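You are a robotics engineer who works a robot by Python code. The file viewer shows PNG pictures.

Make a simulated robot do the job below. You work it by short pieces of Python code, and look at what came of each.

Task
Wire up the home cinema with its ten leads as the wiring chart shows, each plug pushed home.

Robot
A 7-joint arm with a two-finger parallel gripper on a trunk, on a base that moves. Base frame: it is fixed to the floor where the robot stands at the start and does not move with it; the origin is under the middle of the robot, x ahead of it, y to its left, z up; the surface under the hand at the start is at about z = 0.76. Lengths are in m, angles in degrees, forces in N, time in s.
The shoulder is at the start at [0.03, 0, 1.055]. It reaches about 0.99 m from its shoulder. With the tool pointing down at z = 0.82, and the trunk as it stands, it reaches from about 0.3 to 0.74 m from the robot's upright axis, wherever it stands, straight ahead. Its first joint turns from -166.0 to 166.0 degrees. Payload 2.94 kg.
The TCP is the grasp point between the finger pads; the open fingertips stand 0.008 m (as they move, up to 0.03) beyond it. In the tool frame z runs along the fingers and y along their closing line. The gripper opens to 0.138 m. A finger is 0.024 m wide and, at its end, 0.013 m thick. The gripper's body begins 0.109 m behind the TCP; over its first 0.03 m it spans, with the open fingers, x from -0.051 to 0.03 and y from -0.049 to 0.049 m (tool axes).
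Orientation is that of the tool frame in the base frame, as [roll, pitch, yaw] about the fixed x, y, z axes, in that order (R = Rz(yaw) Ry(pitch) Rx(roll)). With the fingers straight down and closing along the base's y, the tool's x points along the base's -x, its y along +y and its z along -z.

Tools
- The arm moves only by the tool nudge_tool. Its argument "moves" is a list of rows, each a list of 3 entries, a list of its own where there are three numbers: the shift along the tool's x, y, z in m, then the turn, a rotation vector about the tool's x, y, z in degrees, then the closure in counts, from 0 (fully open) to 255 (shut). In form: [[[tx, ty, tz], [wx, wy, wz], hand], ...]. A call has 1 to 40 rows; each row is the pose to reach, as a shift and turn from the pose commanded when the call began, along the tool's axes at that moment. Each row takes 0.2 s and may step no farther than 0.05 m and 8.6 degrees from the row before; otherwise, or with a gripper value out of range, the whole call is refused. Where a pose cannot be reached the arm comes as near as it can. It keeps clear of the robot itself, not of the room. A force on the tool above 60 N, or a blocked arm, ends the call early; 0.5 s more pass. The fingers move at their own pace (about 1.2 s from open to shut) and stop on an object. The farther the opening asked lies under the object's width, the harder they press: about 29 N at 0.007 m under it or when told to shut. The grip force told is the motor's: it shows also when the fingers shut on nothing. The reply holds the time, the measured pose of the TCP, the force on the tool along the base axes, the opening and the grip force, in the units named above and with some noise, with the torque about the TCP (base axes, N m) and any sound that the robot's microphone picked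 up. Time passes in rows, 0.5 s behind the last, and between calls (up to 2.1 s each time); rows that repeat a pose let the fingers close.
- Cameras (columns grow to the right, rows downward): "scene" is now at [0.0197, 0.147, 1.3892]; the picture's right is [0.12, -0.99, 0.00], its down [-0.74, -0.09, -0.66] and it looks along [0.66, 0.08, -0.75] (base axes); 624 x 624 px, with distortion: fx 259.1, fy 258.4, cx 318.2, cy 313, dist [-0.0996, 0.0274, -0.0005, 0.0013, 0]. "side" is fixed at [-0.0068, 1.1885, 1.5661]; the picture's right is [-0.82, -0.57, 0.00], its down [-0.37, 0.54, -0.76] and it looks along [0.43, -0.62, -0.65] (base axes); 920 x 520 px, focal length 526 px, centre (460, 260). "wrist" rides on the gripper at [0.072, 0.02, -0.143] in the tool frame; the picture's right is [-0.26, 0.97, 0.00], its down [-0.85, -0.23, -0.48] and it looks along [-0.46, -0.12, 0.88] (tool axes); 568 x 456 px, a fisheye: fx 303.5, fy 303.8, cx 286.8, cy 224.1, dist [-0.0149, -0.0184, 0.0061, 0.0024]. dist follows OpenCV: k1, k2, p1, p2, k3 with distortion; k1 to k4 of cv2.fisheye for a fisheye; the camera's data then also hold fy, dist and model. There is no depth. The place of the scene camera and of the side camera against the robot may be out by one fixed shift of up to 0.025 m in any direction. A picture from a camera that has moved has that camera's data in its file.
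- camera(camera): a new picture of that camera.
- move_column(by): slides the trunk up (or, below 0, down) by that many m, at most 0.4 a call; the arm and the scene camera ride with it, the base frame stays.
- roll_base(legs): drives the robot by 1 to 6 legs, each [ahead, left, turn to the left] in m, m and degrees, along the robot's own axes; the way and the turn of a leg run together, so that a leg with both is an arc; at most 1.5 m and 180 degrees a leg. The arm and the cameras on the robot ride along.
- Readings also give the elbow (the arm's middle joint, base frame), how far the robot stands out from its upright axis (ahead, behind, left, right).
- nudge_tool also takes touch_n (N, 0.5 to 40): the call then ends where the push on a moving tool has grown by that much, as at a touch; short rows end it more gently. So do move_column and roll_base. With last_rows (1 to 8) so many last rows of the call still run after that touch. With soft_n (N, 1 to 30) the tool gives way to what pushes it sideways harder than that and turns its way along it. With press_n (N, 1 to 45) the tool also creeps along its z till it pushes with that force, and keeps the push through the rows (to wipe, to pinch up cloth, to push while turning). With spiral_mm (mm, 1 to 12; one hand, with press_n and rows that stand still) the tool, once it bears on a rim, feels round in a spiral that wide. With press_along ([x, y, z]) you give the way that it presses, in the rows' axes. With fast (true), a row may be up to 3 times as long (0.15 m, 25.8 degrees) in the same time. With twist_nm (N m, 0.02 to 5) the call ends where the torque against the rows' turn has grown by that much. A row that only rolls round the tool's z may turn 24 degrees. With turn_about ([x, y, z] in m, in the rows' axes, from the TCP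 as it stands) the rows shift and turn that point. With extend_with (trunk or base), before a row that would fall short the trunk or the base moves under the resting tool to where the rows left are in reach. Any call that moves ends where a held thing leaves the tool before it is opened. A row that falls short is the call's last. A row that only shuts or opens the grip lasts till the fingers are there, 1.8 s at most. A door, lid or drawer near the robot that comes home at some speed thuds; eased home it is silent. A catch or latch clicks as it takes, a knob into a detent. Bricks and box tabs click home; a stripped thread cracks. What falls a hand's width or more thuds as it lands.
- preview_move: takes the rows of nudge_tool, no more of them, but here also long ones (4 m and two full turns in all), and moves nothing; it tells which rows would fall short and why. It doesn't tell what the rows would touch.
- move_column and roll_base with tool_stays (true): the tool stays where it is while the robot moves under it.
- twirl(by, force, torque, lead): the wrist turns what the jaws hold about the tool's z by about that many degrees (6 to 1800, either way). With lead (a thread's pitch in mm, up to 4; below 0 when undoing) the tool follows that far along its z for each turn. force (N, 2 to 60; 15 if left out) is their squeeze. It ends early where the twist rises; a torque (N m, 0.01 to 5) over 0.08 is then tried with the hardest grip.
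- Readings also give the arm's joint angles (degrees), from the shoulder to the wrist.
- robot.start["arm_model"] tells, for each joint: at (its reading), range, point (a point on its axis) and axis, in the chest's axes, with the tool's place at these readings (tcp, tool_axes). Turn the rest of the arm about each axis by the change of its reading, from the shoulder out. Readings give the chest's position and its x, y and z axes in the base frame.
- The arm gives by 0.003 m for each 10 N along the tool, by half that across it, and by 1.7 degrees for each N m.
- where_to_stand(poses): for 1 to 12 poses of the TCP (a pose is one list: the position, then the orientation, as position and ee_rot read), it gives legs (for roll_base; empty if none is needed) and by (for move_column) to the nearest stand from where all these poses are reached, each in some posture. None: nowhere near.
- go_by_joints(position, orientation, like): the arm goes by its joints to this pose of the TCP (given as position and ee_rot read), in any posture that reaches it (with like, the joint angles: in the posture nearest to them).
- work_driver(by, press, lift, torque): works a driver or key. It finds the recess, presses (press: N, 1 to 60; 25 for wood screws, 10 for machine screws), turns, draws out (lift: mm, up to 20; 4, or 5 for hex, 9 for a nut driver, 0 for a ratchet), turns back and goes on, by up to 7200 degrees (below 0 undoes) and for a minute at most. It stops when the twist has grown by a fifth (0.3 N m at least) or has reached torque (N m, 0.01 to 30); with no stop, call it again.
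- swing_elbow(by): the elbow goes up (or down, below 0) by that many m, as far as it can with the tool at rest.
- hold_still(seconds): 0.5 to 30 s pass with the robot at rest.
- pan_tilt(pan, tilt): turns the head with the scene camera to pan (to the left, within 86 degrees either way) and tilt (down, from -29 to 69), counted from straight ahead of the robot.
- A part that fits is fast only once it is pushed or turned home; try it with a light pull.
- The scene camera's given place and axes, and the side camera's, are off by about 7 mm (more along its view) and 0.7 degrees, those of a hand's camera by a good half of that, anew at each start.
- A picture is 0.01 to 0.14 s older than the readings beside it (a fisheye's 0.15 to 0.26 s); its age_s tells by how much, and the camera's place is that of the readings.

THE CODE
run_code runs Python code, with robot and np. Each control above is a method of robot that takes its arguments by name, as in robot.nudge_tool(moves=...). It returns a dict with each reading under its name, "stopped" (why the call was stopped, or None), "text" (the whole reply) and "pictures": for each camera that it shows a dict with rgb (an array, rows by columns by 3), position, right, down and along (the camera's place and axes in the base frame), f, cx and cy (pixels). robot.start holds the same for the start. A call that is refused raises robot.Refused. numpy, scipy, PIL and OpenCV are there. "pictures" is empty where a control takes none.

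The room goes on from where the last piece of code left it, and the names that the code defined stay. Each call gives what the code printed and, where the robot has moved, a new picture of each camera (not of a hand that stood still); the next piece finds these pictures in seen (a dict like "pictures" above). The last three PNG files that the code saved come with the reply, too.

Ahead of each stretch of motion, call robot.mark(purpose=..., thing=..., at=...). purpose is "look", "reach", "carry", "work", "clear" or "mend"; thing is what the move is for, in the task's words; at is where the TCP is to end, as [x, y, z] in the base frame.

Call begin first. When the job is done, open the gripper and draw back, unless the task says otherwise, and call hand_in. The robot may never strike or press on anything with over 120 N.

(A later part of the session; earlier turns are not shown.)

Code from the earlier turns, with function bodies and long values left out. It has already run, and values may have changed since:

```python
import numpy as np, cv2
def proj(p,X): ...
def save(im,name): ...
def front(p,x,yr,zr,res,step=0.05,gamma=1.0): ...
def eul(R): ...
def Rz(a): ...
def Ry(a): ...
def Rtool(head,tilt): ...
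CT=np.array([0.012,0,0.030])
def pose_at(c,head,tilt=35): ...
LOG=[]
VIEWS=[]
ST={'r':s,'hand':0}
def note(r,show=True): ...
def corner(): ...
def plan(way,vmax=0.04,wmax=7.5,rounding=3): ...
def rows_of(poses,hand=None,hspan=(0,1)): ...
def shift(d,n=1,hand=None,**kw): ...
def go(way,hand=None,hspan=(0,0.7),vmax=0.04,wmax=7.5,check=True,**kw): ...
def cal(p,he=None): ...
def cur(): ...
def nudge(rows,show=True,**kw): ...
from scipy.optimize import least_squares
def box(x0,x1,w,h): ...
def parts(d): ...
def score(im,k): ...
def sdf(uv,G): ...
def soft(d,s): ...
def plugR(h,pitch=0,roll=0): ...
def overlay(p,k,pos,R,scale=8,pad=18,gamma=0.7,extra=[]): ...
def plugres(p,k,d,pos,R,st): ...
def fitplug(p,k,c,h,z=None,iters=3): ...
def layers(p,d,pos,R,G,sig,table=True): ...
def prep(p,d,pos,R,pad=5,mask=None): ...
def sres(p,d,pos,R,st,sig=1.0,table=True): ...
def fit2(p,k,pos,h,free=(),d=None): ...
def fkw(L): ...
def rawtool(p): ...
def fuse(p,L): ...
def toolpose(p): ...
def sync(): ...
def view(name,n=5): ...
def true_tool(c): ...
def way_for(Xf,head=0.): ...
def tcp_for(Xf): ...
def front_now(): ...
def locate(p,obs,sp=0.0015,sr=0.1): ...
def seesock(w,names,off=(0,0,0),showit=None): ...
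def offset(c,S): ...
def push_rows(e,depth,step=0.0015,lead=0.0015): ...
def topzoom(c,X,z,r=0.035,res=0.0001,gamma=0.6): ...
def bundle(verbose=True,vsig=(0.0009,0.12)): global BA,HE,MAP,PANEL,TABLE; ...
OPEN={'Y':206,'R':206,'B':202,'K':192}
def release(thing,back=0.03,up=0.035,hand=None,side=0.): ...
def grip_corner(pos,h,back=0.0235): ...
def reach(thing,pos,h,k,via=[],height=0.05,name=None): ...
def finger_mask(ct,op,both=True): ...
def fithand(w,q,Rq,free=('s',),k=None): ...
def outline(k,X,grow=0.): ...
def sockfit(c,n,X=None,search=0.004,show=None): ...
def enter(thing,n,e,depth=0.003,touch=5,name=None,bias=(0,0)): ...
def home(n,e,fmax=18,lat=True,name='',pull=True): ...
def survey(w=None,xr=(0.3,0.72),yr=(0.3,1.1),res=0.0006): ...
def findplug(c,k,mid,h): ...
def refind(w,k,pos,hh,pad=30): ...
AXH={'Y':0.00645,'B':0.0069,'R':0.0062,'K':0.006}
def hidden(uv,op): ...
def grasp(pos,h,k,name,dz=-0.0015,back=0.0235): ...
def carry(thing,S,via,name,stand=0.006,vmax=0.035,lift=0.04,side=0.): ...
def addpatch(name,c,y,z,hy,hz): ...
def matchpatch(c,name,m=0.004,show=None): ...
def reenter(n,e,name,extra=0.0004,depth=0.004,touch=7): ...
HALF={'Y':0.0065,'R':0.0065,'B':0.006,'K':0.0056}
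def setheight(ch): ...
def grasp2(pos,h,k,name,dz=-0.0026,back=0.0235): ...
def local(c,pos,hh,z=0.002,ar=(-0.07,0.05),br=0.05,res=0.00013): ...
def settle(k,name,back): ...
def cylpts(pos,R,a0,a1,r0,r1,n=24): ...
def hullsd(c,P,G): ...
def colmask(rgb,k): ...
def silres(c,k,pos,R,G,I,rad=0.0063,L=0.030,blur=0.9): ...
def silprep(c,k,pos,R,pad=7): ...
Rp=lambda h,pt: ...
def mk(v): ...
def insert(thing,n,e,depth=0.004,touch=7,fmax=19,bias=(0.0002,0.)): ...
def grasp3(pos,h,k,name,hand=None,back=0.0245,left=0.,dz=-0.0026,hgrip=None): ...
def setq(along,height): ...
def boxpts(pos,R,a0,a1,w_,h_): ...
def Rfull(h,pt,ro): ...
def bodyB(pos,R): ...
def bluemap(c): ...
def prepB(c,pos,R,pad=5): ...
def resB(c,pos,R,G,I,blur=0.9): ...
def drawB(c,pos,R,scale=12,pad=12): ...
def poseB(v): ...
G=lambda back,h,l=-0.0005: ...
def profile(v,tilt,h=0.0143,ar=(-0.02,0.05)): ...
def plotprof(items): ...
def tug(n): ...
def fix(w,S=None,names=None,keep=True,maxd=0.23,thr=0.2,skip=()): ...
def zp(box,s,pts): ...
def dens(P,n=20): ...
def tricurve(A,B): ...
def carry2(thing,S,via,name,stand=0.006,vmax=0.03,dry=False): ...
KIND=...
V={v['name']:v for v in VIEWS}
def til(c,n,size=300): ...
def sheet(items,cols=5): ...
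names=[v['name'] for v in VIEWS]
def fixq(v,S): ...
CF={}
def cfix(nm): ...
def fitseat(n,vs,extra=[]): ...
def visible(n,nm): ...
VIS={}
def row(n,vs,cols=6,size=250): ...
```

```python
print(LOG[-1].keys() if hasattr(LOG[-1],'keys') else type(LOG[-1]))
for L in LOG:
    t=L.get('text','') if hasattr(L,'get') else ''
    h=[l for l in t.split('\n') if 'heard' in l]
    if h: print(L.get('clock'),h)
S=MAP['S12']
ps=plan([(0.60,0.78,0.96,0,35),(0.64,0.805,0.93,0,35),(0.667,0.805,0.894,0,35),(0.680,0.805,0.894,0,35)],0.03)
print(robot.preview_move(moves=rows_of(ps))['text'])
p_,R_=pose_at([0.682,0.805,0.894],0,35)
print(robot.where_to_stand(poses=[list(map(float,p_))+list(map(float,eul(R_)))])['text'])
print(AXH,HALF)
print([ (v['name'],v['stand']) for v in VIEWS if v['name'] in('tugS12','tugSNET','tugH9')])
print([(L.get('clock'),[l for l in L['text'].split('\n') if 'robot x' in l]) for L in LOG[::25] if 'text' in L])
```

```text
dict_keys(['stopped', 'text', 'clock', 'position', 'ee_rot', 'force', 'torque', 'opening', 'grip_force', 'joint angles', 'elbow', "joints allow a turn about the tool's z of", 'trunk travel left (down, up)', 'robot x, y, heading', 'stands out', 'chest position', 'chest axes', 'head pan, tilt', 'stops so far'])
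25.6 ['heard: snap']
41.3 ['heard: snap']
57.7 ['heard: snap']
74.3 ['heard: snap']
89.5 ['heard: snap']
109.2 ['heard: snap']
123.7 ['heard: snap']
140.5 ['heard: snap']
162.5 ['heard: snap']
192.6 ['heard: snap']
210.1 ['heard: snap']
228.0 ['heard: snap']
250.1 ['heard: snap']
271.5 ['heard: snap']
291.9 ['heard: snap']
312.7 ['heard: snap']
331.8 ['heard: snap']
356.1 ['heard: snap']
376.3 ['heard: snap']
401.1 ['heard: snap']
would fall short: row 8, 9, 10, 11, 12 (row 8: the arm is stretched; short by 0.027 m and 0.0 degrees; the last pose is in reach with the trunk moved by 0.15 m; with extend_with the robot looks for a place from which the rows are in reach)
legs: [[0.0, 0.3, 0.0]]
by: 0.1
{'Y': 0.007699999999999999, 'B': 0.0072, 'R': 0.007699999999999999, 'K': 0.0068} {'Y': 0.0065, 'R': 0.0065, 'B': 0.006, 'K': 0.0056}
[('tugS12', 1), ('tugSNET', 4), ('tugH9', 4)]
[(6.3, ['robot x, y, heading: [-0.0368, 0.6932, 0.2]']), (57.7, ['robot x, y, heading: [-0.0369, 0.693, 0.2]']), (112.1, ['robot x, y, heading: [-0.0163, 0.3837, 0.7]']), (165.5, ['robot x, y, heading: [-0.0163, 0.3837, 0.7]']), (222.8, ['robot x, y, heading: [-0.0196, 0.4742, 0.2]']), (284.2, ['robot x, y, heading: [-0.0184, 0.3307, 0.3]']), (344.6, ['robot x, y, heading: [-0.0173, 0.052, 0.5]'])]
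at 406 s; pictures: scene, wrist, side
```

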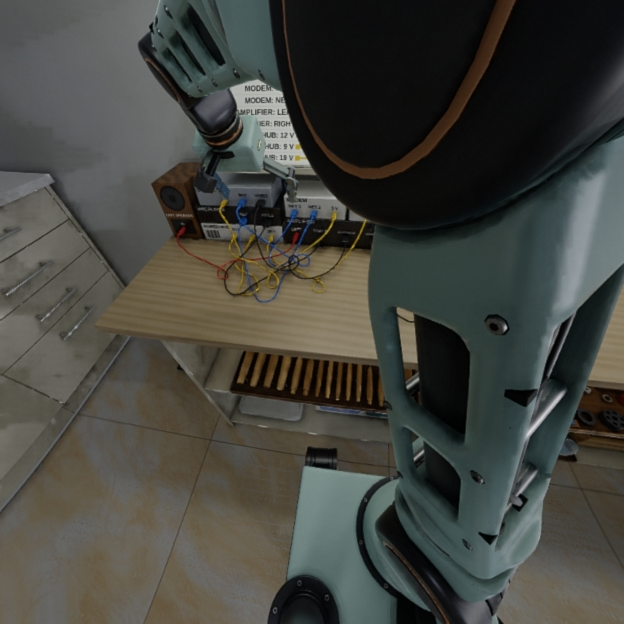

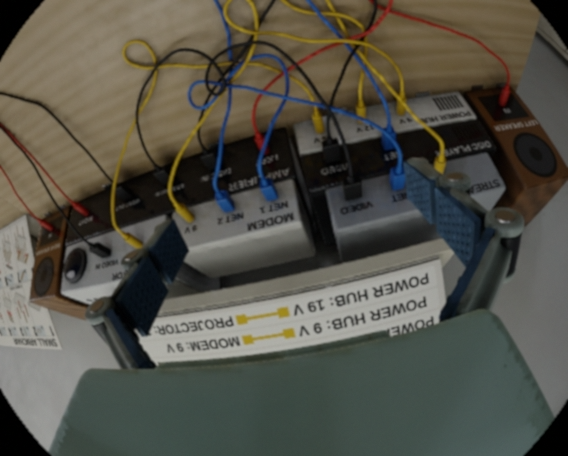

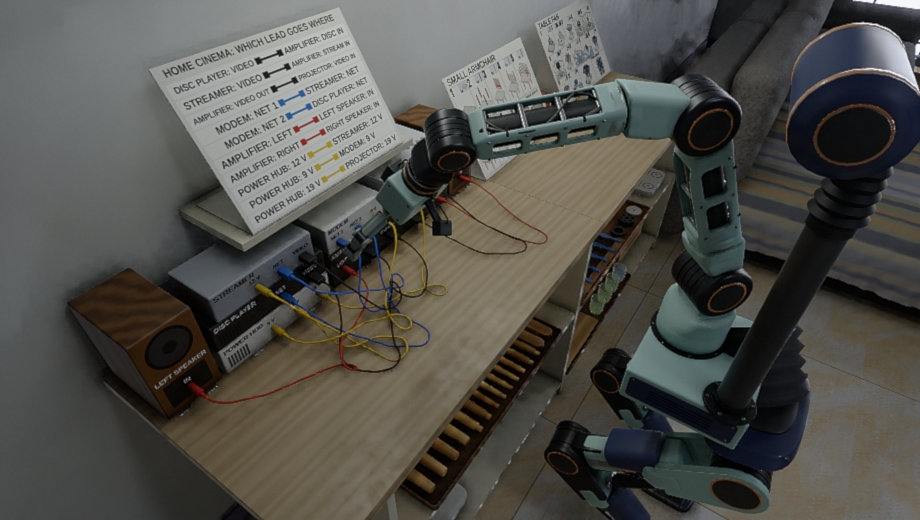

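```python
S=MAP['S12']
robot.mark(purpose='mend',thing='yellow 12 V lead',at=tcp_for(S))
r=robot.roll_base(legs=[[0,0.165,0]]); note(r); ST['stand']+=1; sync()
print(corner())
if not r['stopped']:
    r=go([(0.60,0.805,0.952,0,35),(0.651,0.805,0.922,0,35)],OPEN['Y'],hspan=(0,0.5),vmax=0.02)
    w=view('preMend',8)
    c_=fix(w,None,names=['tNET2','tNET1','tMODEM','grille','POWER','KER','tSVID','tSNET'],maxd=0.36,keep=True)
    t,R=true_tool(c_); print('true corner',np.round(t+R@CT,4),corner())
    save(til(c_,'S12',700),'a.png')
    save(front(c_,PANEL,(S[1]-0.2,S[1]+0.17),(S[2]-0.12,S[2]+0.06),0.00027,0.02,0.6),'f.png')
```

```text
t 407.9 stop None pos [0.5255, 0.8037, 0.9983] rot [-179.9, 34.6, 179.9] F [0.0, 0.2, -0.1] T [-0.04, 0.02, 0.0] open 0.1377 0.0 q [-46.1, 16.8, -4.9, 81.7, -25.3, 57.4, 51.4]
   > stops so far: 1
[0.5314 0.8029 0.9672]
t 410.2 stop None pos [0.6442, 0.8049, 0.9536] rot [-179.9, 35.2, -179.8] F [-0.1, -1.0, 0.4] T [0.0, 0.0, 0.01] open 0.0258 0.0 q [-37.1, 33.9, -4.5, 63.2, -20.3, 54.8, 41.8]
   > joints allow a turn about the tool's z of: [160.0, -230.0]
   > stops so far: 1
   corner [0.6513 0.8052 0.9226] head,tilt [ 0.15 35.12] roll -0.13
  shift mm [ 0.07 -0.08 -1.31] deg [ 0.01  0.06 -0.02] px {'grille': (0.0, -0.1), 'POWER': (0.0, 0.0), 'KER': (-0.1, 0.0)}
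true corner [0.6512 0.8051 0.9211] [0.6513 0.8052 0.9226]
at 410 s; pictures: scene, wrist, side, a.png, f.png
```

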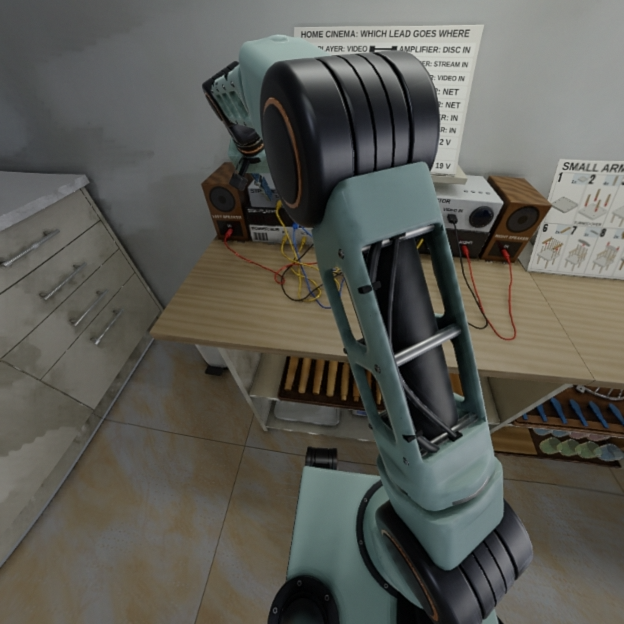

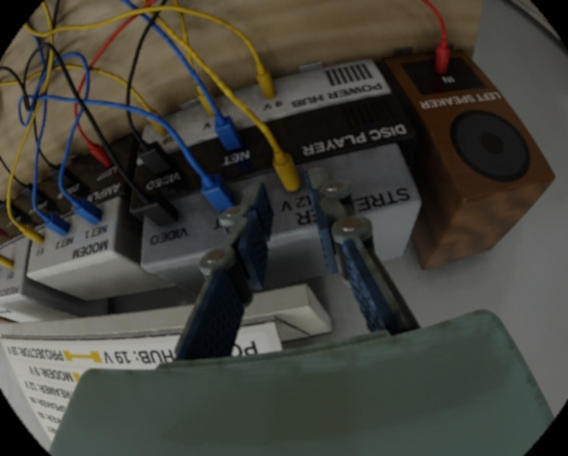

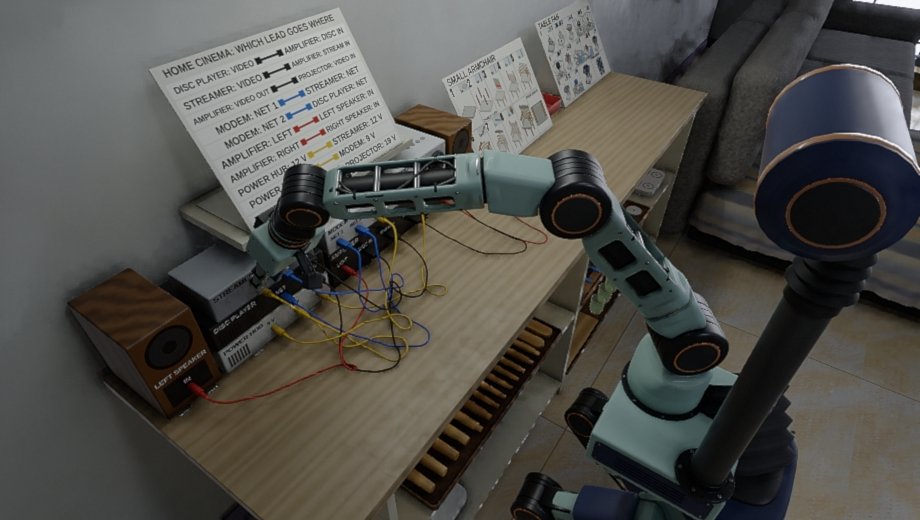

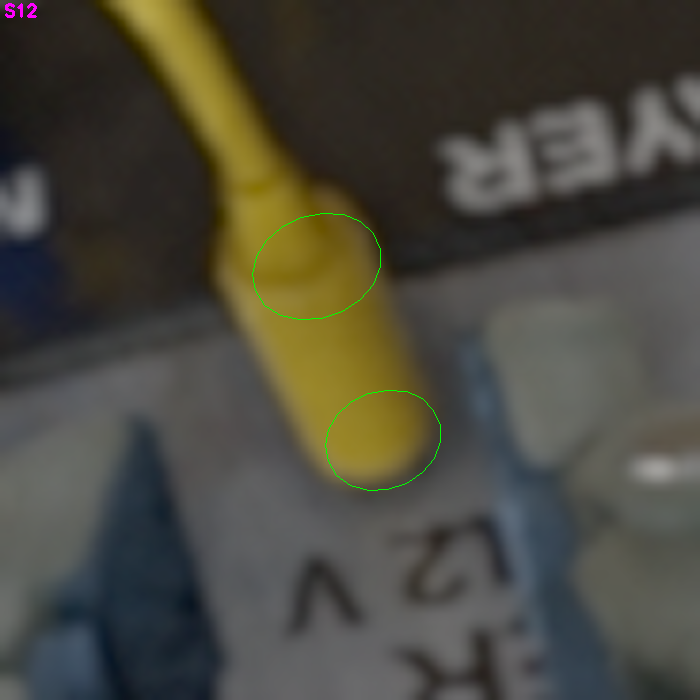

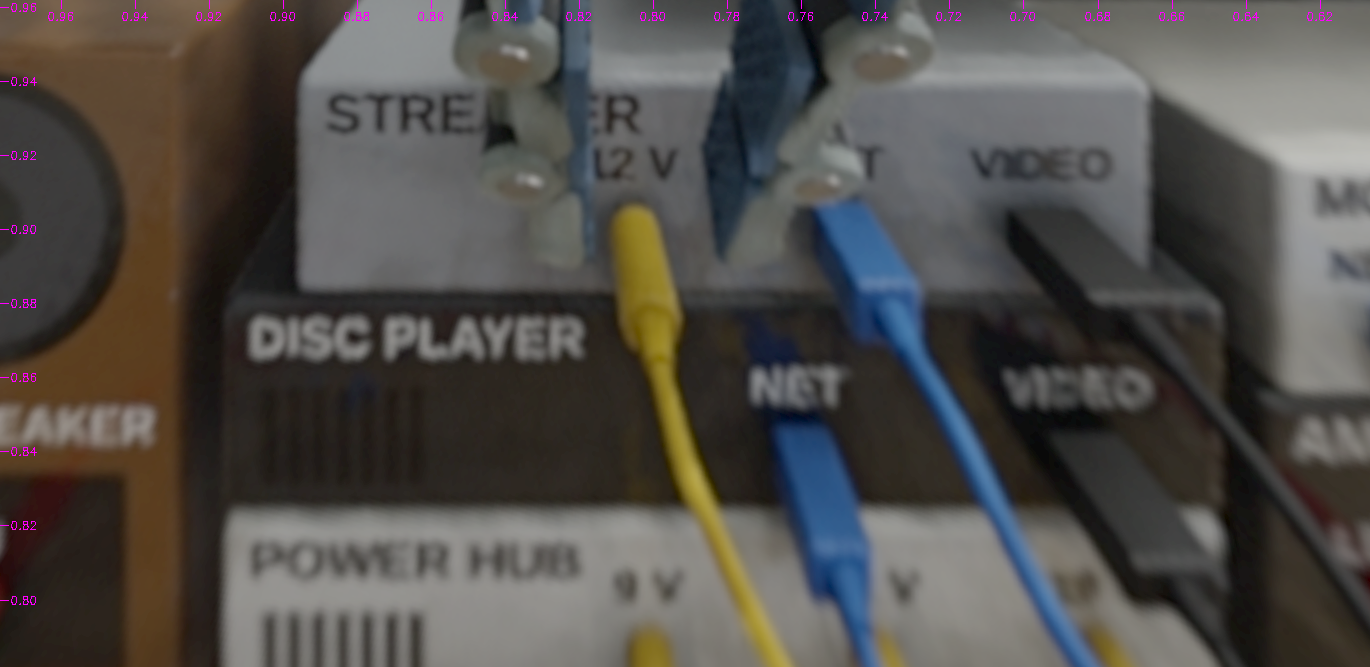

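```python
t,R_=true_tool(c_); tc=t+R_@CT
d=np.array([0.668,0.8058,0.8948])-tc; print(d)
p,R=cur()
rows=rows_of([(p+d*[a,b,c__],R) for a,b,c__ in ((0.4,0.6,0.35),(0.8,1,0.72),(0.96,1,0.94),(1,1,1))])
rows.append([rows[-1][0],rows[-1][1],255])
r=nudge(rows); ST['hand']=255
w=view('gMend',6)
c_=fix(w,None,names=['tNET2','tNET1','tMODEM','grille','POWER','KER','tSVID','tSNET'],maxd=0.36,keep=True)
t,R_=true_tool(c_); print('true corner',np.round(t+R_@CT,4),corner())
c0=fixq(V['tugS12'],None); t0,R0=true_tool(c0); print('then',np.round(t0+R0@CT,4))
save(np.hstack([til(c0,'S12',700),til(c_,'S12',700)]),'a.png')
```

```text
[ 0.0168  0.0007 -0.0263]
t 411.9 stop None pos [0.6617, 0.804, 0.9257] rot [-179.8, 35.1, -179.6] F [-0.1, 0.8, 0.2] T [-0.02, 0.0, 0.02] open 0.0133 28.3 q [-36.1, 37.0, -4.5, 62.6, -20.1, 52.1, 41.6]
   > joints allow a turn about the tool's z of: [160.0, -230.0]
   > stops so far: 1
   corner [0.6679 0.8057 0.8947] head,tilt [ 0.29 35.05] roll -0.17
  shift mm [ 1.06 -0.49  0.14] deg [ 0.03 -0.   -0.08] px {'grille': (0.0, -0.1), 'POWER': (0.0, 0.0), 'KER': (-0.1, 0.1)}
true corner [0.6689 0.805  0.8948] [0.6679 0.8057 0.8947]
then [0.669  0.8066 0.895 ]
at 412 s; pictures: scene, wrist, side, a.png
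```

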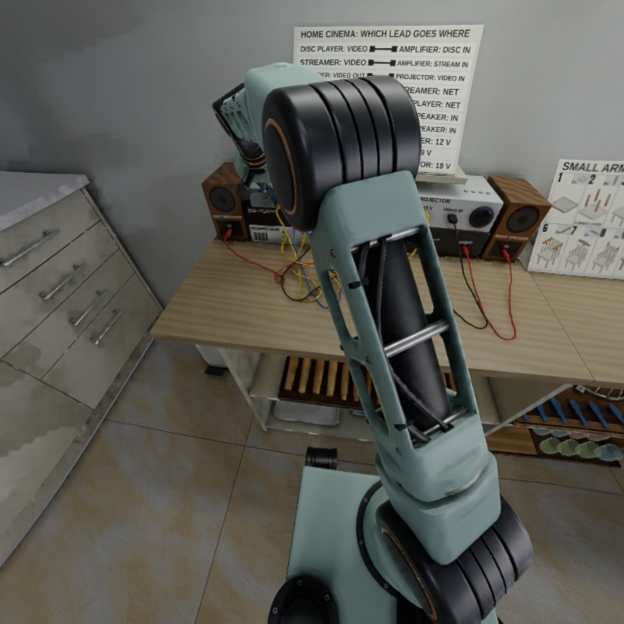

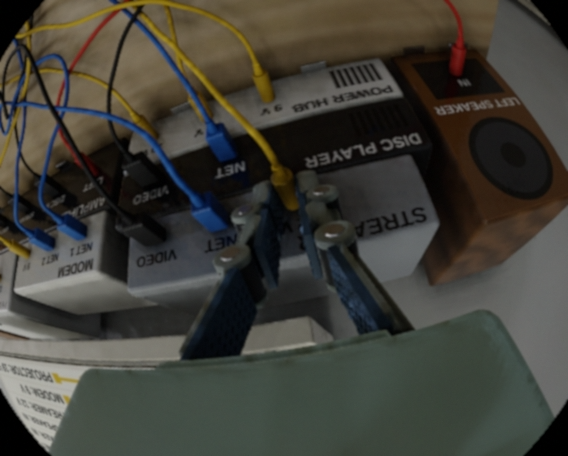

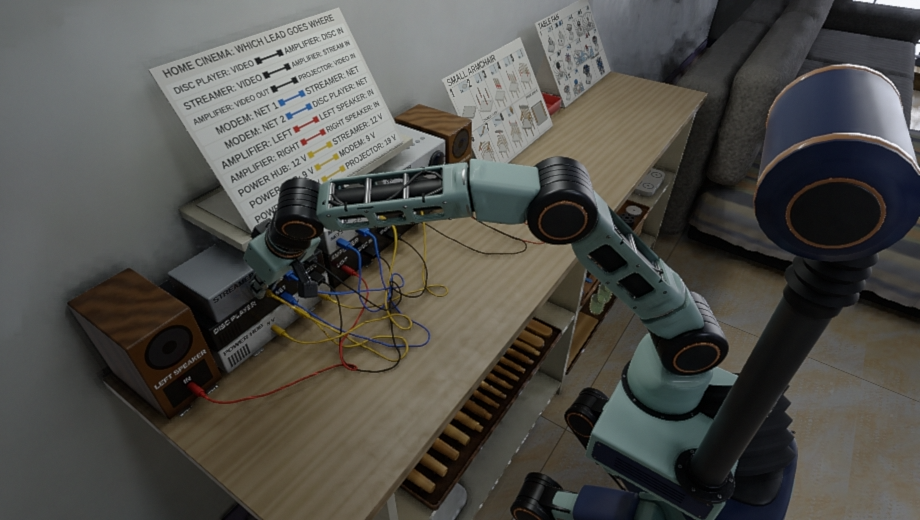

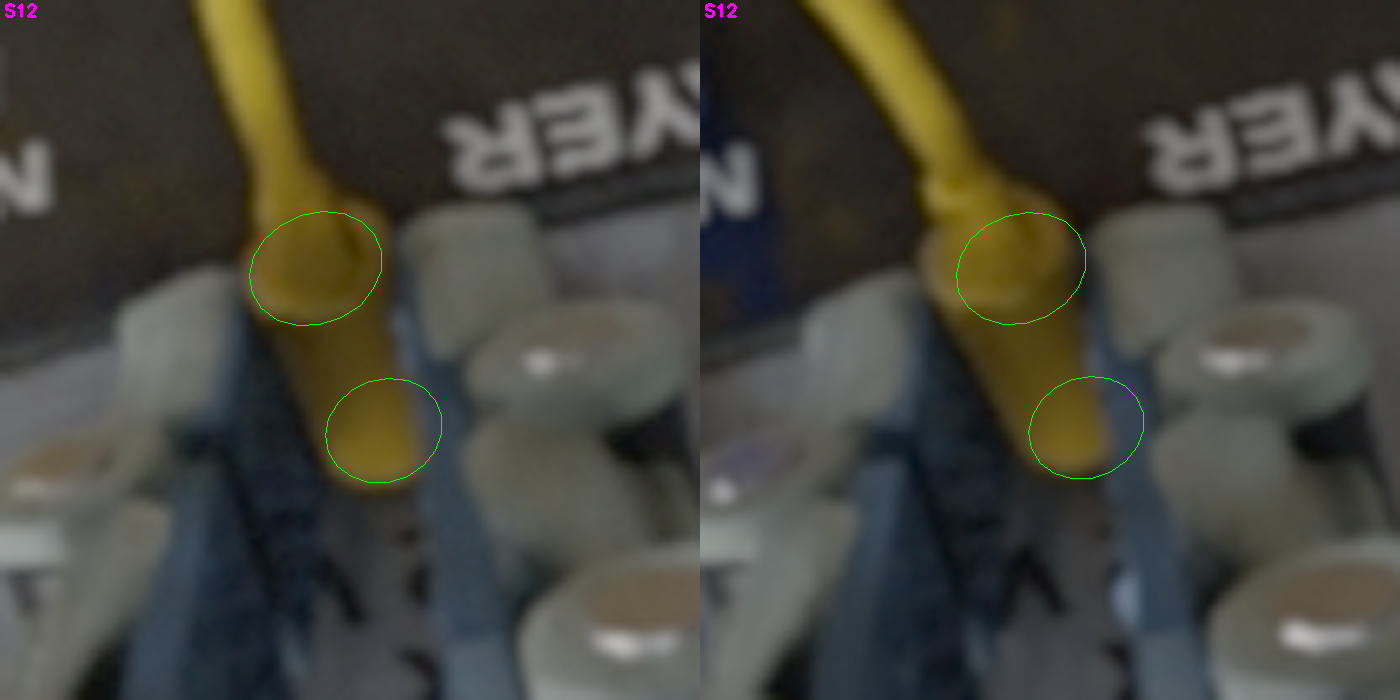

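```python
p,R=cur(); go_=0.0015+0.0004+17/2200; k=int(np.ceil(go_/0.0016))
rows=rows_of([(p+np.r_[go_*(i+1)/k,0.0014*min(1,(i+1)/1.5),0.0002],R) for i in range(k)])
r=nudge(rows,touch_n=20)
w=view('homeMend',6)
c_=fix(w,None,names=['tNET2','tNET1','tMODEM','grille','POWER','KER','tSVID','tSNET'],maxd=0.36,keep=True)
t,R_=true_tool(c_); print('true corner',np.round(t+R_@CT,4),corner())
save(np.hstack([til(c0,'S12',700),til(c_,'S12',700)]),'a.png')
```

```text
t 413.6 stop None pos [0.6644, 0.8076, 0.927] rot [-179.5, 34.2, -179.6] F [-14.1, -2.8, -0.3] T [-0.1, 0.31, -0.07] open 0.0129 28.8 q [-35.6, 38.7, -4.1, 59.3, -19.4, 54.5, 40.6]
   > joints allow a turn about the tool's z of: [160.0, -230.0]
   > stops so far: 1
   corner [0.6714 0.8058 0.8946] head,tilt [ 0.13 34.17] roll -0.43
  shift mm [0.5  0.52 0.48] deg [ 0.05 -0.02 -0.01] px {'grille': (0.0, -0.1), 'POWER': (0.0, 0.0), 'KER': (-0.0, 0.0)}
true corner [0.6719 0.8064 0.8951] [0.6714 0.8058 0.8946]
at 414 s; pictures: scene, wrist, side, a.png
```

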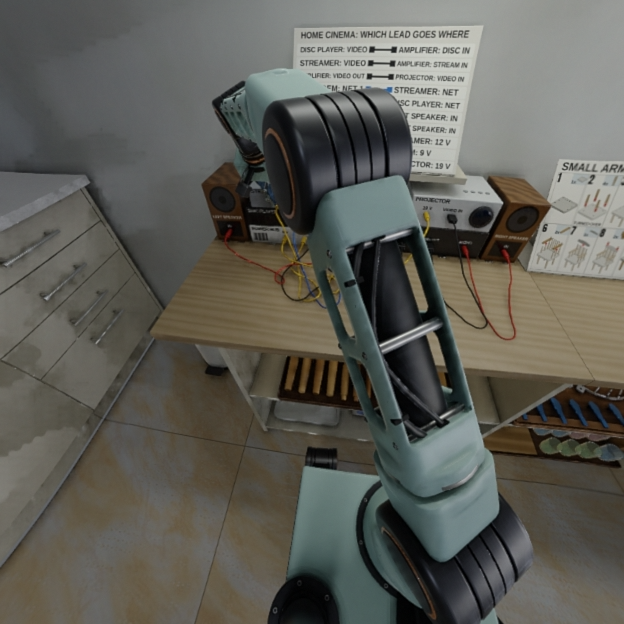

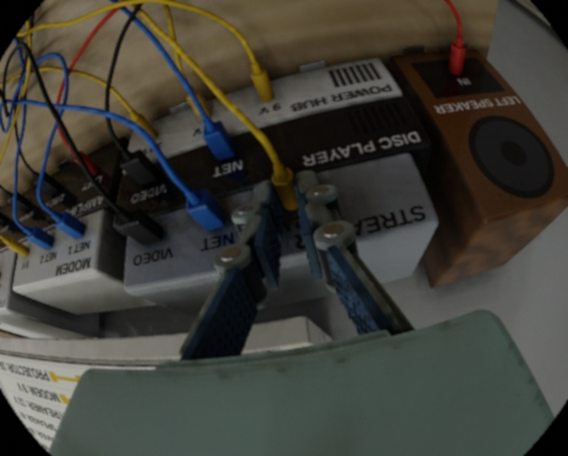

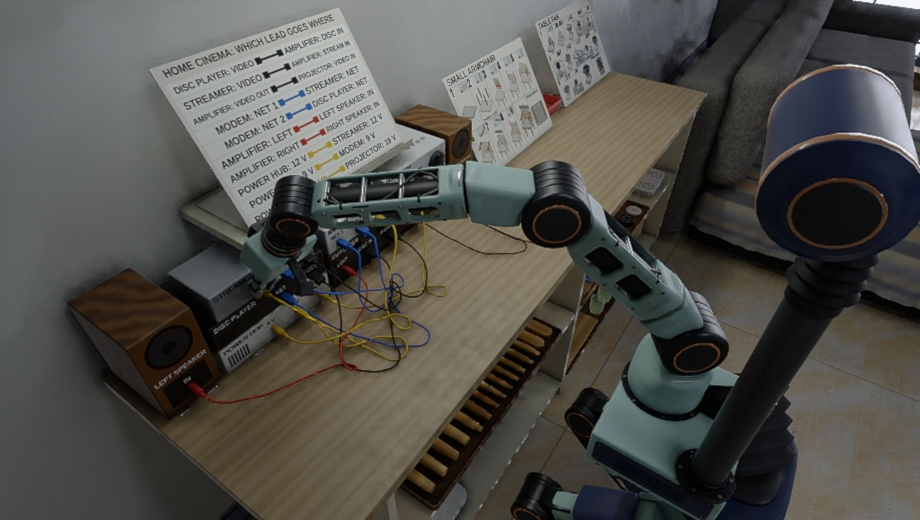

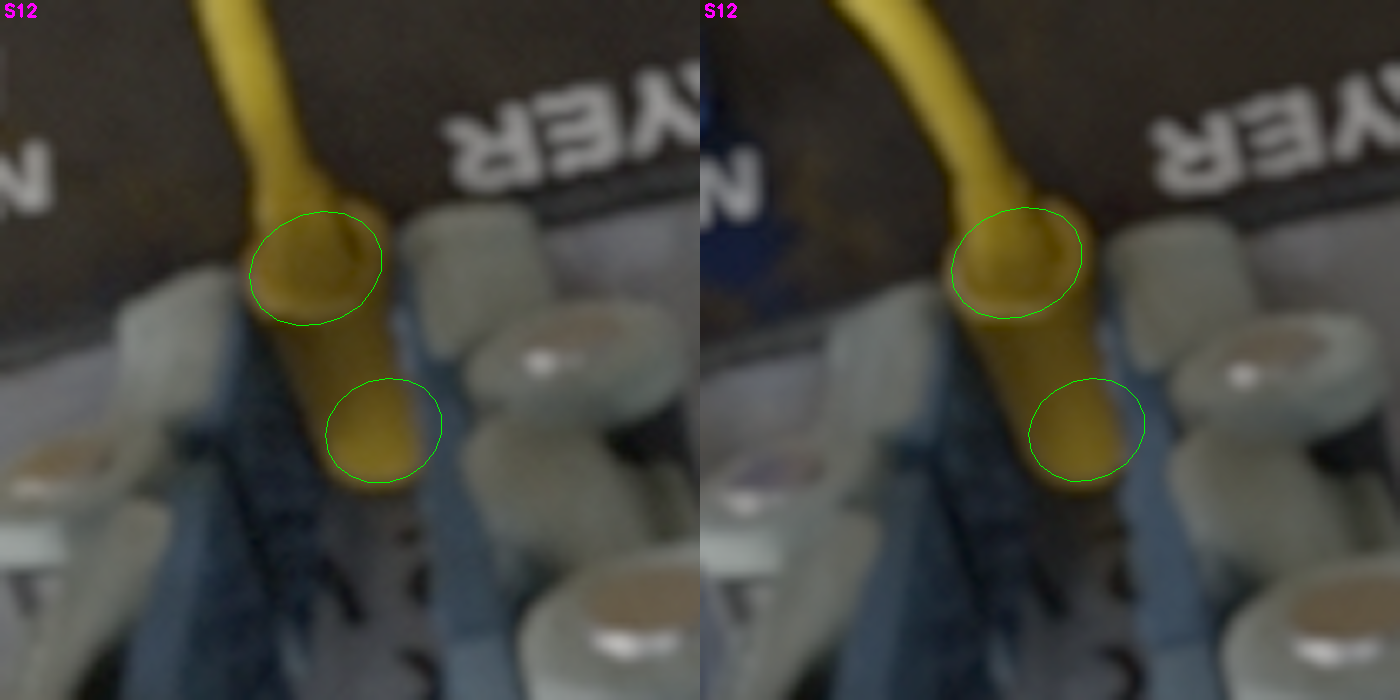

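```python
for i,L in enumerate(LOG):
    if 'heard' in L['text'] and (L['clock']<60 or L['clock'] in (140.5,162.5,250.1,312.7)):
        for M in LOG[i-1:i+3]: print(M['clock'],M['position'],M['force'],M['opening'],(M['stopped'] or '')[:30],'SNAP' if 'heard' in M['text'] else '')
        print()
for M in LOG:
    if 163<M['clock']<182: print(M['clock'],M['position'],M['force'],M['opening'],(M['stopped'] or '')[:60])
print(LOG[-1]['text'])
```

```text
23.6 [0.6562, 0.7409, 0.8126] [-1.4, -0.1, -1.7] 0.0128  
25.6 [0.6605, 0.7412, 0.8144] [-16.5, -0.2, -0.3] 0.0128  SNAP
26.4 [0.6601, 0.7412, 0.8141] [0.4, -0.3, -2.6] 0.0128  
26.8 [0.6603, 0.7408, 0.814] [6.2, -0.8, -1.5] 0.0128  

39.7 [0.6557, 0.8064, 0.9265] [-4.8, 0.4, -0.5] 0.0128  
41.3 [0.6625, 0.8056, 0.927] [-16.8, -0.9, 0.6] 0.0128  SNAP
42.2 [0.6617, 0.8063, 0.9252] [7.0, 0.7, -1.9] 0.0128  
44.8 [0.6289, 0.8066, 0.9608] [0.3, -0.3, -0.3] 0.0267  

55.7 [0.653, 0.7612, 0.8657] [-1.1, -0.5, 0.2] 0.0152  
57.7 [0.6612, 0.7611, 0.8671] [-19.2, -1.6, 2.0] 0.0152  SNAP
58.6 [0.6603, 0.7608, 0.8651] [6.1, 1.5, -2.3] 0.0152  
60.7 [0.6294, 0.7573, 0.9018] [0.2, -1.0, -0.3] 0.0229  

138.8 [0.6602, 0.4003, 0.9186] [-3.5, -0.7, -1.0] 0.0126  
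140.5 [0.6659, 0.4007, 0.9196] [-18.4, -0.1, 1.6] 0.0126  SNAP
141.4 [0.6671, 0.4, 0.9184] [5.8, 0.0, -2.8] 0.0126  
143.6 [0.635, 0.4, 0.9482] [-0.8, 0.2, 0.0] 0.0258  

160.9 [0.657, 0.6816, 0.8122] [-2.1, -0.9, -0.9] 0.0128  
162.5 [0.6655, 0.6811, 0.8109] [-18.6, -4.2, 2.3] 0.0128  SNAP
163.4 [0.6649, 0.6814, 0.8112] [3.9, -0.2, -1.3] 0.0128  
165.5 [0.6306, 0.6826, 0.8467] [-0.1, 0.4, -0.8] 0.0255  

248.3 [0.6545, 0.4874, 0.9004] [-2.7, 0.1, 0.1] 0.013  
250.1 [0.6616, 0.4878, 0.8983] [-15.7, -2.0, 1.6] 0.013  SNAP
250.9 [0.6615, 0.4884, 0.8989] [4.6, -1.7, -1.0] 0.013  
252.6 [0.6285, 0.4867, 0.9299] [0.3, -0.2, -0.3] 0.0256  

310.3 [0.6558, 0.801, 0.8136] [-2.7, -0.4, -0.3] 0.0128  
312.7 [0.6634, 0.8013, 0.8108] [-4.5, 0.3, 0.2] 0.0128 stopped in row 8: the force on SNAP
313.7 [0.6629, 0.8013, 0.8105] [6.3, 4.6, -2.7] 0.0128  
315.9 [0.6199, 0.8059, 0.8372] [0.8, 1.0, 1.0] 0.0194  

163.4 [0.6649, 0.6814, 0.8112] [3.9, -0.2, -1.3] 0.0128 
165.5 [0.6306, 0.6826, 0.8467] [-0.1, 0.4, -0.8] 0.0255 
167.8 [0.4468, 0.7785, 0.8492] [0.0, 0.3, -0.5] 0.0175 
170.2 [0.4458, 0.7755, 0.7957] [-0.1, -0.2, -0.1] 0.0023 
172.6 [0.4855, 0.6396, 0.8043] [5.6, 7.0, 3.5] 0.0028 
174.8 [0.4695, 0.6426, 0.8528] [0.5, -0.6, -0.2] 0.0176 
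176.7 [0.4931, 0.653, 0.8907] [0.8, 0.3, -0.2] 0.0176 
178.0 [0.4924, 0.7447, 0.8902] [0.3, -0.6, -0.8] 0.0176 
181.6 [0.4943, 0.7801, 0.8423] [0.3, 0.3, -0.6] 0.0322 
clock: 413.6
position: [0.6644, 0.8076, 0.927]
ee_rot: [-179.5, 34.2, -179.6]
force: [-14.1, -2.8, -0.3]
torque: [-0.1, 0.31, -0.07]
opening: 0.0129
grip_force: 28.8
joint angles: [-35.6, 38.7, -4.1, 59.3, -19.4, 54.5, 40.6]
elbow: [0.2144, 0.6174, 1.1663]
joints allow a turn about the tool's z of: [160.0, -230.0]
trunk travel left (down, up): [-0.125, 0.328]
robot x, y, heading: [-0.0154, 0.4727, 0.4]
stands out: [0.711, 0.283, 0.384, 0.283]
chest position: [-0.0188, 0.4711, 0.9051]
chest axes: [[1.0, 0.0068, 0.0014], [-0.0068, 1.0, 0.0004], [-0.0014, -0.0004, 1.0]]
head pan, tilt: [6.9, 48.4]
stops so far: 1
at 414 s; pictures: none, as the robot has not moved
```

```python
p,R=cur()
rows=rows_of([(p+np.r_[0.0011*(i+1),-0.0003*(i+1)/3,0],R) for i in range(3)])
r=nudge(rows)
w=view('homeMend2',6)
c_=fix(w,None,names=['tNET2','tNET1','tMODEM','grille','POWER','KER','tSVID','tSNET'],maxd=0.36,keep=True)
t,R_=true_tool(c_); print('true corner',np.round(t+R_@CT,4),corner())
save(np.hstack([til(c0,'S12',700),til(c_,'S12',700)]),'a.png')
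```

```text
t 414.3 stop None pos [0.6647, 0.8077, 0.9273] rot [-179.4, 33.8, -179.5] F [-20.7, -4.5, -0.7] T [-0.12, 0.5, -0.05] open 0.0129 28.9 q [-35.3, 39.2, -3.9, 58.3, -19.1, 55.4, 40.2]
   > joints allow a turn about the tool's z of: [160.0, -230.0]
   > stops so far: 1
   corner [0.6718 0.8054 0.8949] head,tilt [ 0.07 33.79] roll -0.50
  shift mm [0.19 1.06 0.36] deg [ 0.04 -0.01  0.03] px {'grille': (-0.0, -0.0), 'POWER': (0.1, 0.1), 'KER': (-0.0, -0.0)}
true corner [0.672  0.8066 0.8953] [0.6718 0.8054 0.8949]
at 414 s; pictures: scene, wrist, side, a.png
```

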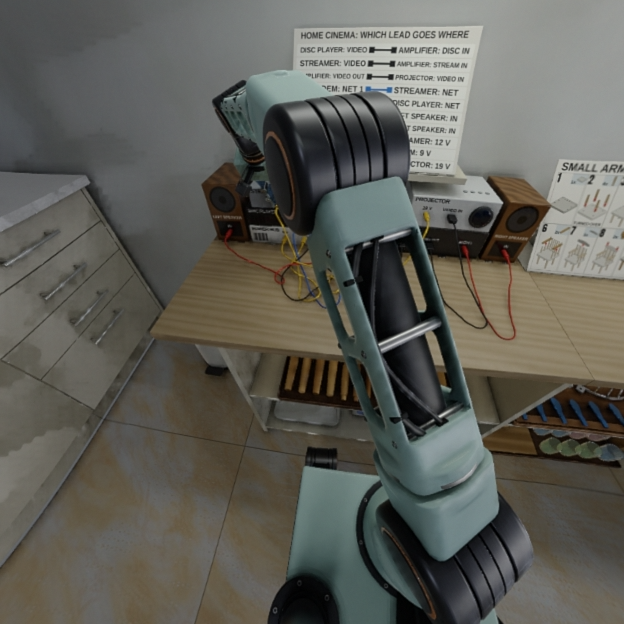

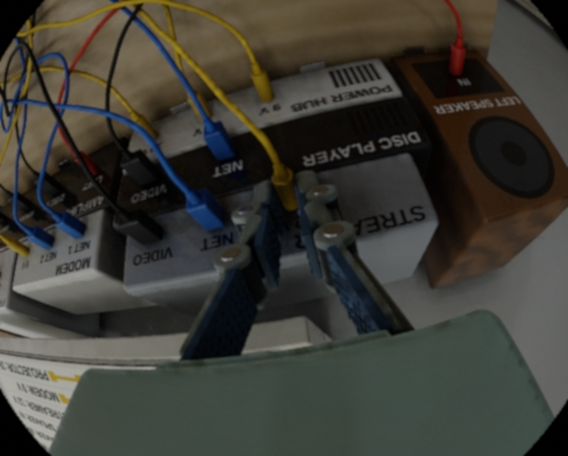

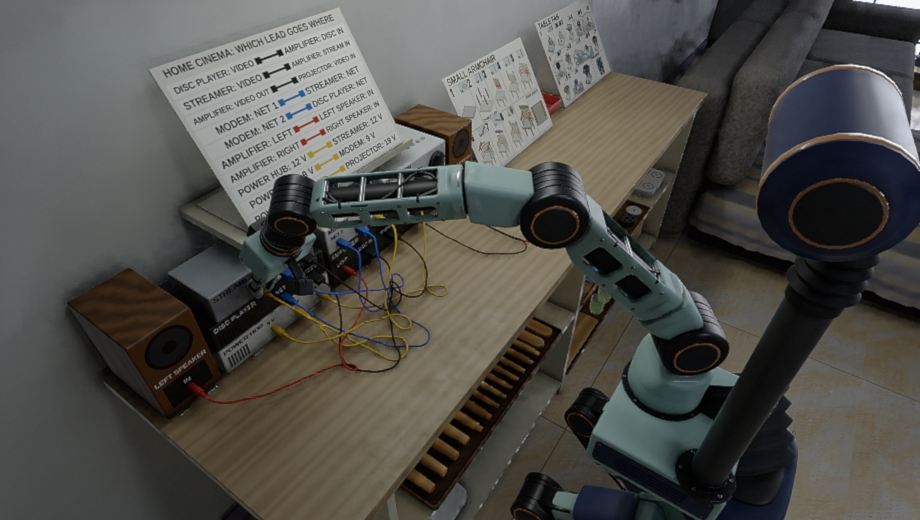

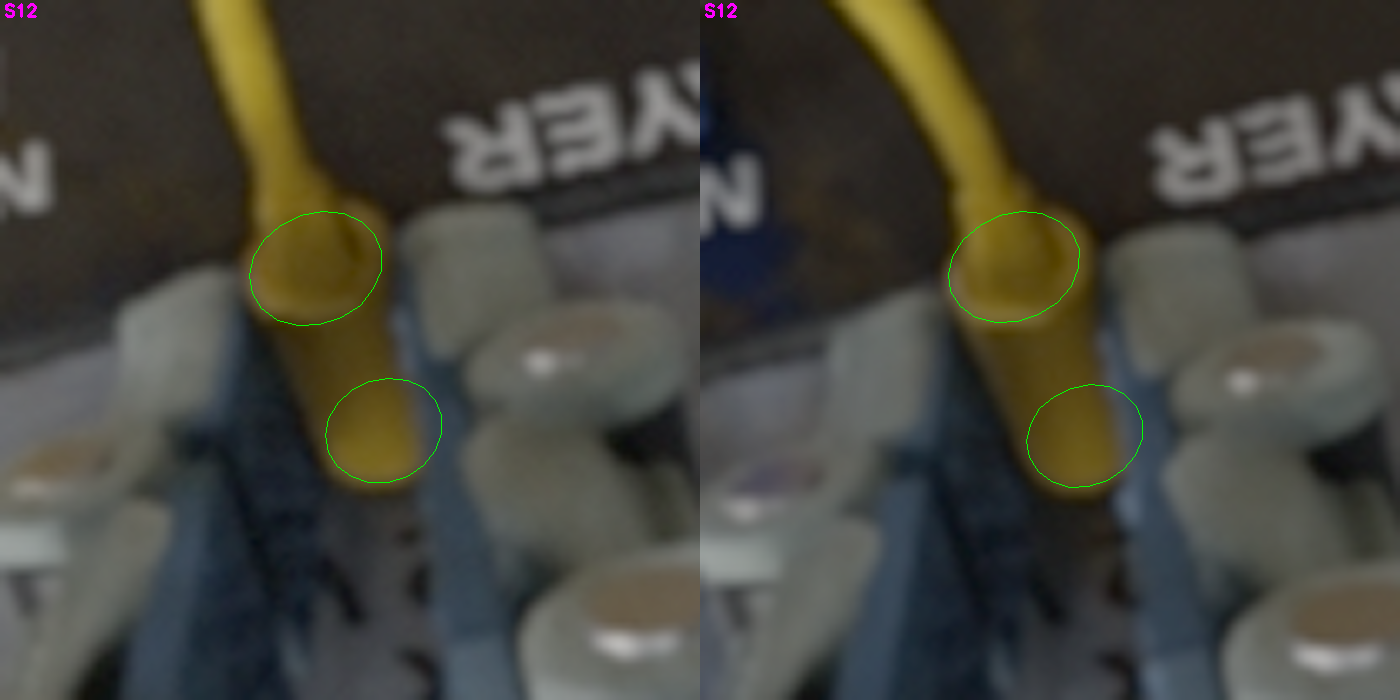

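```python
r=shift([-(20.7/2200+0.0022),-0.0004,-0.0002],3)
w=view('tugMend',6)
c_=fix(w,None,names=['tNET2','tNET1','tMODEM','grille','POWER','KER','tSVID','tSNET'],maxd=0.36,keep=True)
t,R_=true_tool(c_); print('true corner',np.round(t+R_@CT,4),corner())
save(np.hstack([til(c0,'S12',700),til(c_,'S12',700)]),'a.png')
```

```text
t 415.2 stop None pos [0.664, 0.8074, 0.9265] rot [-179.8, 35.2, -179.8] F [2.4, 0.8, -0.4] T [0.0, 0.01, 0.03] open 0.0129 28.8 q [-36.0, 37.4, -4.5, 61.8, -20.0, 52.4, 41.5]
   > joints allow a turn about the tool's z of: [160.0, -230.0]
   > stops so far: 1
   corner [0.6712 0.8077 0.8945] head,tilt [ 0.22 35.16] roll -0.17
  shift mm [ 0.25 -0.94  0.36] deg [ 0.02  0.04 -0.11] px {'grille': (-0.1, -0.2), 'POWER': (0.1, 0.1), 'KER': (-0.0, 0.1)}
true corner [0.6713 0.8065 0.8947] [0.6712 0.8077 0.8945]
at 415 s; pictures: scene, wrist, side, a.png
```

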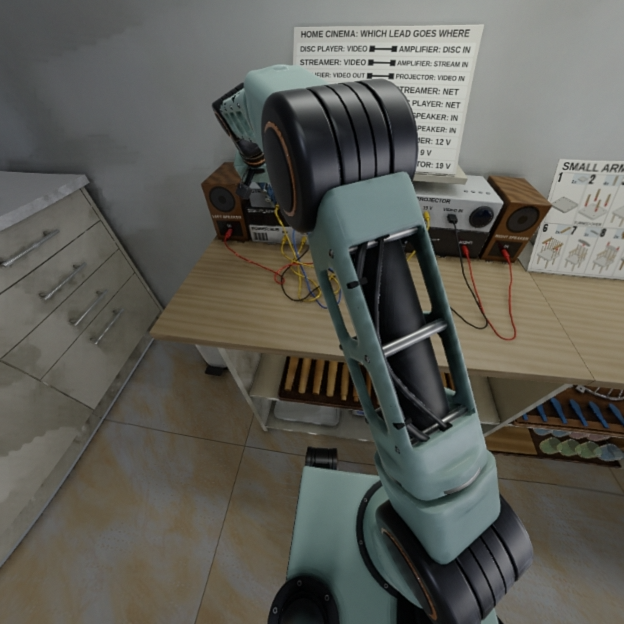

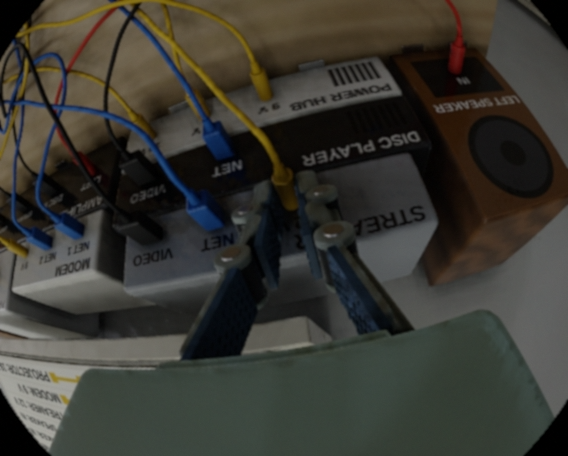

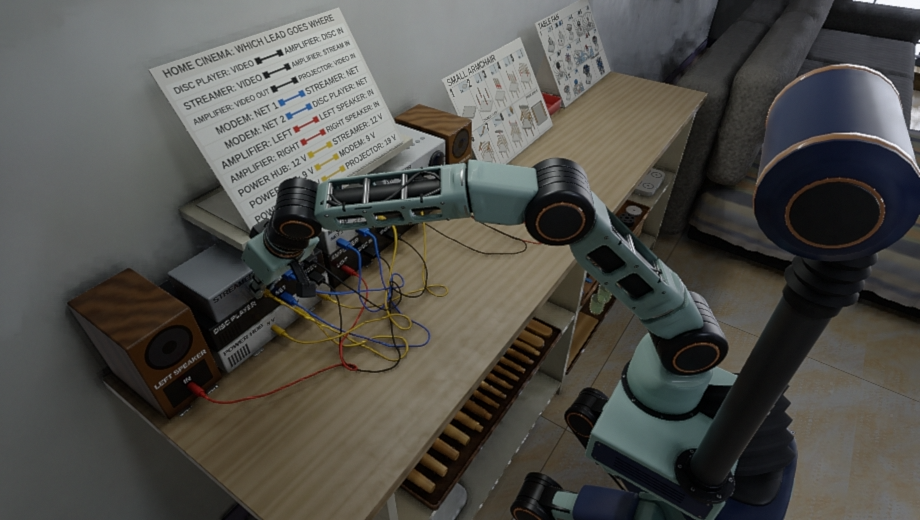

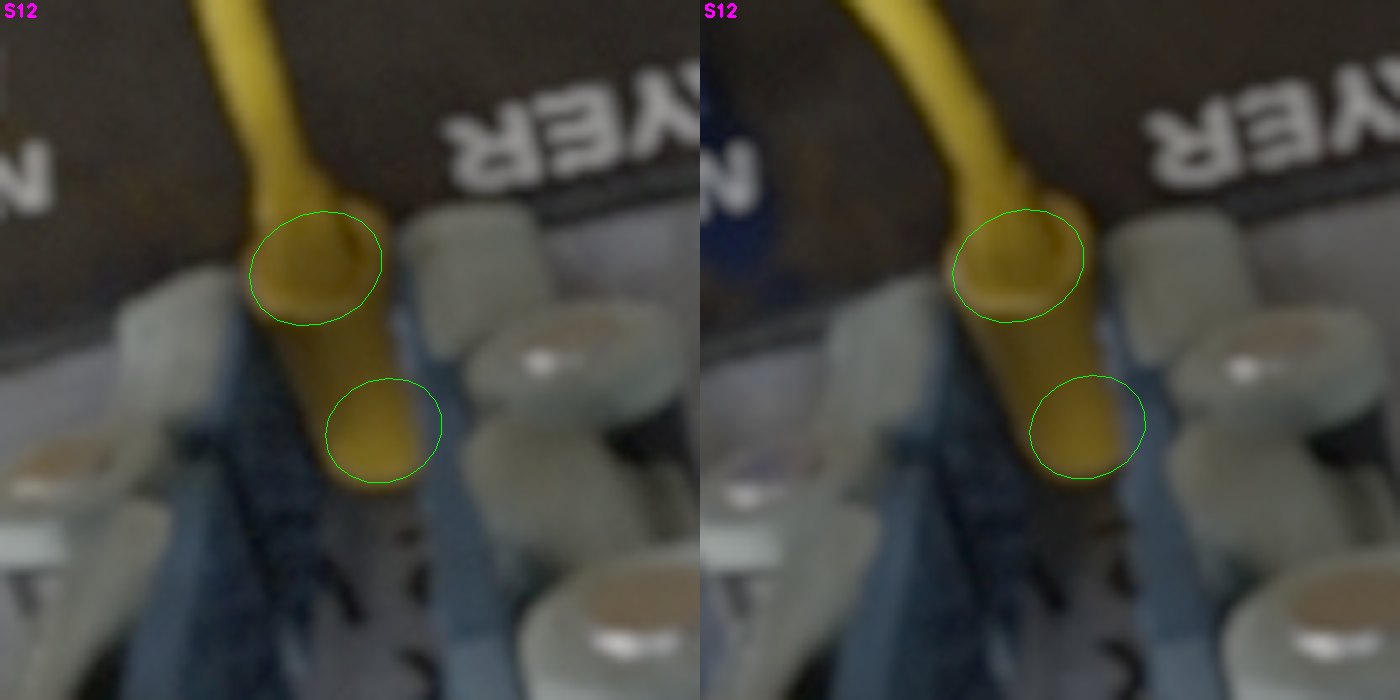

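```python
r=shift([-0.0018,0,0],2)
w=view('tugMend2',6)
c_=fix(w,None,names=['tNET2','tNET1','tMODEM','grille','POWER','KER','tSVID','tSNET'],maxd=0.36,keep=True)
t,R_=true_tool(c_); print('true corner',np.round(t+R_@CT,4),corner())
for nm in ['homeS12','tugS12','gMend','homeMend','homeMend2','tugMend','tugMend2']:
    v=[x for x in VIEWS if x['name']==nm][-1]; cc=fixq(v,None); t,R_=true_tool(cc)
    print(nm,np.round(t+R_@CT+R_@(Rtool(0,35).T@np.array([0.012,0,0.007])),4))
save(np.hstack([til(c0,'S12',700),til(c_,'S12',700)]),'a.png')
```

```text
t 415.7 stop None pos [0.6647, 0.8058, 0.9257] rot [179.9, 35.6, -179.7] F [6.7, 1.8, 0.3] T [0.06, -0.15, 0.06] open 0.0129 29.1 q [-36.2, 37.1, -4.7, 62.4, -20.2, 51.7, 41.8]
   > joints allow a turn about the tool's z of: [160.0, -230.0]
   > stops so far: 1
   corner [0.6713 0.8076 0.8947] head,tilt [ 0.32 35.51] roll -0.01
  shift mm [ 0.2  -1.05 -0.01] deg [ 0.01  0.05 -0.1 ] px {'grille': (-0.0, -0.2), 'POWER': (0.0, 0.0), 'KER': (-0.0, 0.1)}
true corner [0.6713 0.8063 0.8946] [0.6713 0.8076 0.8947]
homeS12 [0.6814 0.8066 0.9024]
tugS12 [0.681  0.8067 0.9021]
gMend [0.6809 0.8051 0.9018]
homeMend [0.684  0.8065 0.9019]
homeMend2 [0.6841 0.8067 0.902 ]
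tugMend [0.6833 0.8066 0.9017]
tugMend2 [0.6833 0.8064 0.9017]
at 416 s; pictures: scene, wrist, side, a.png
```

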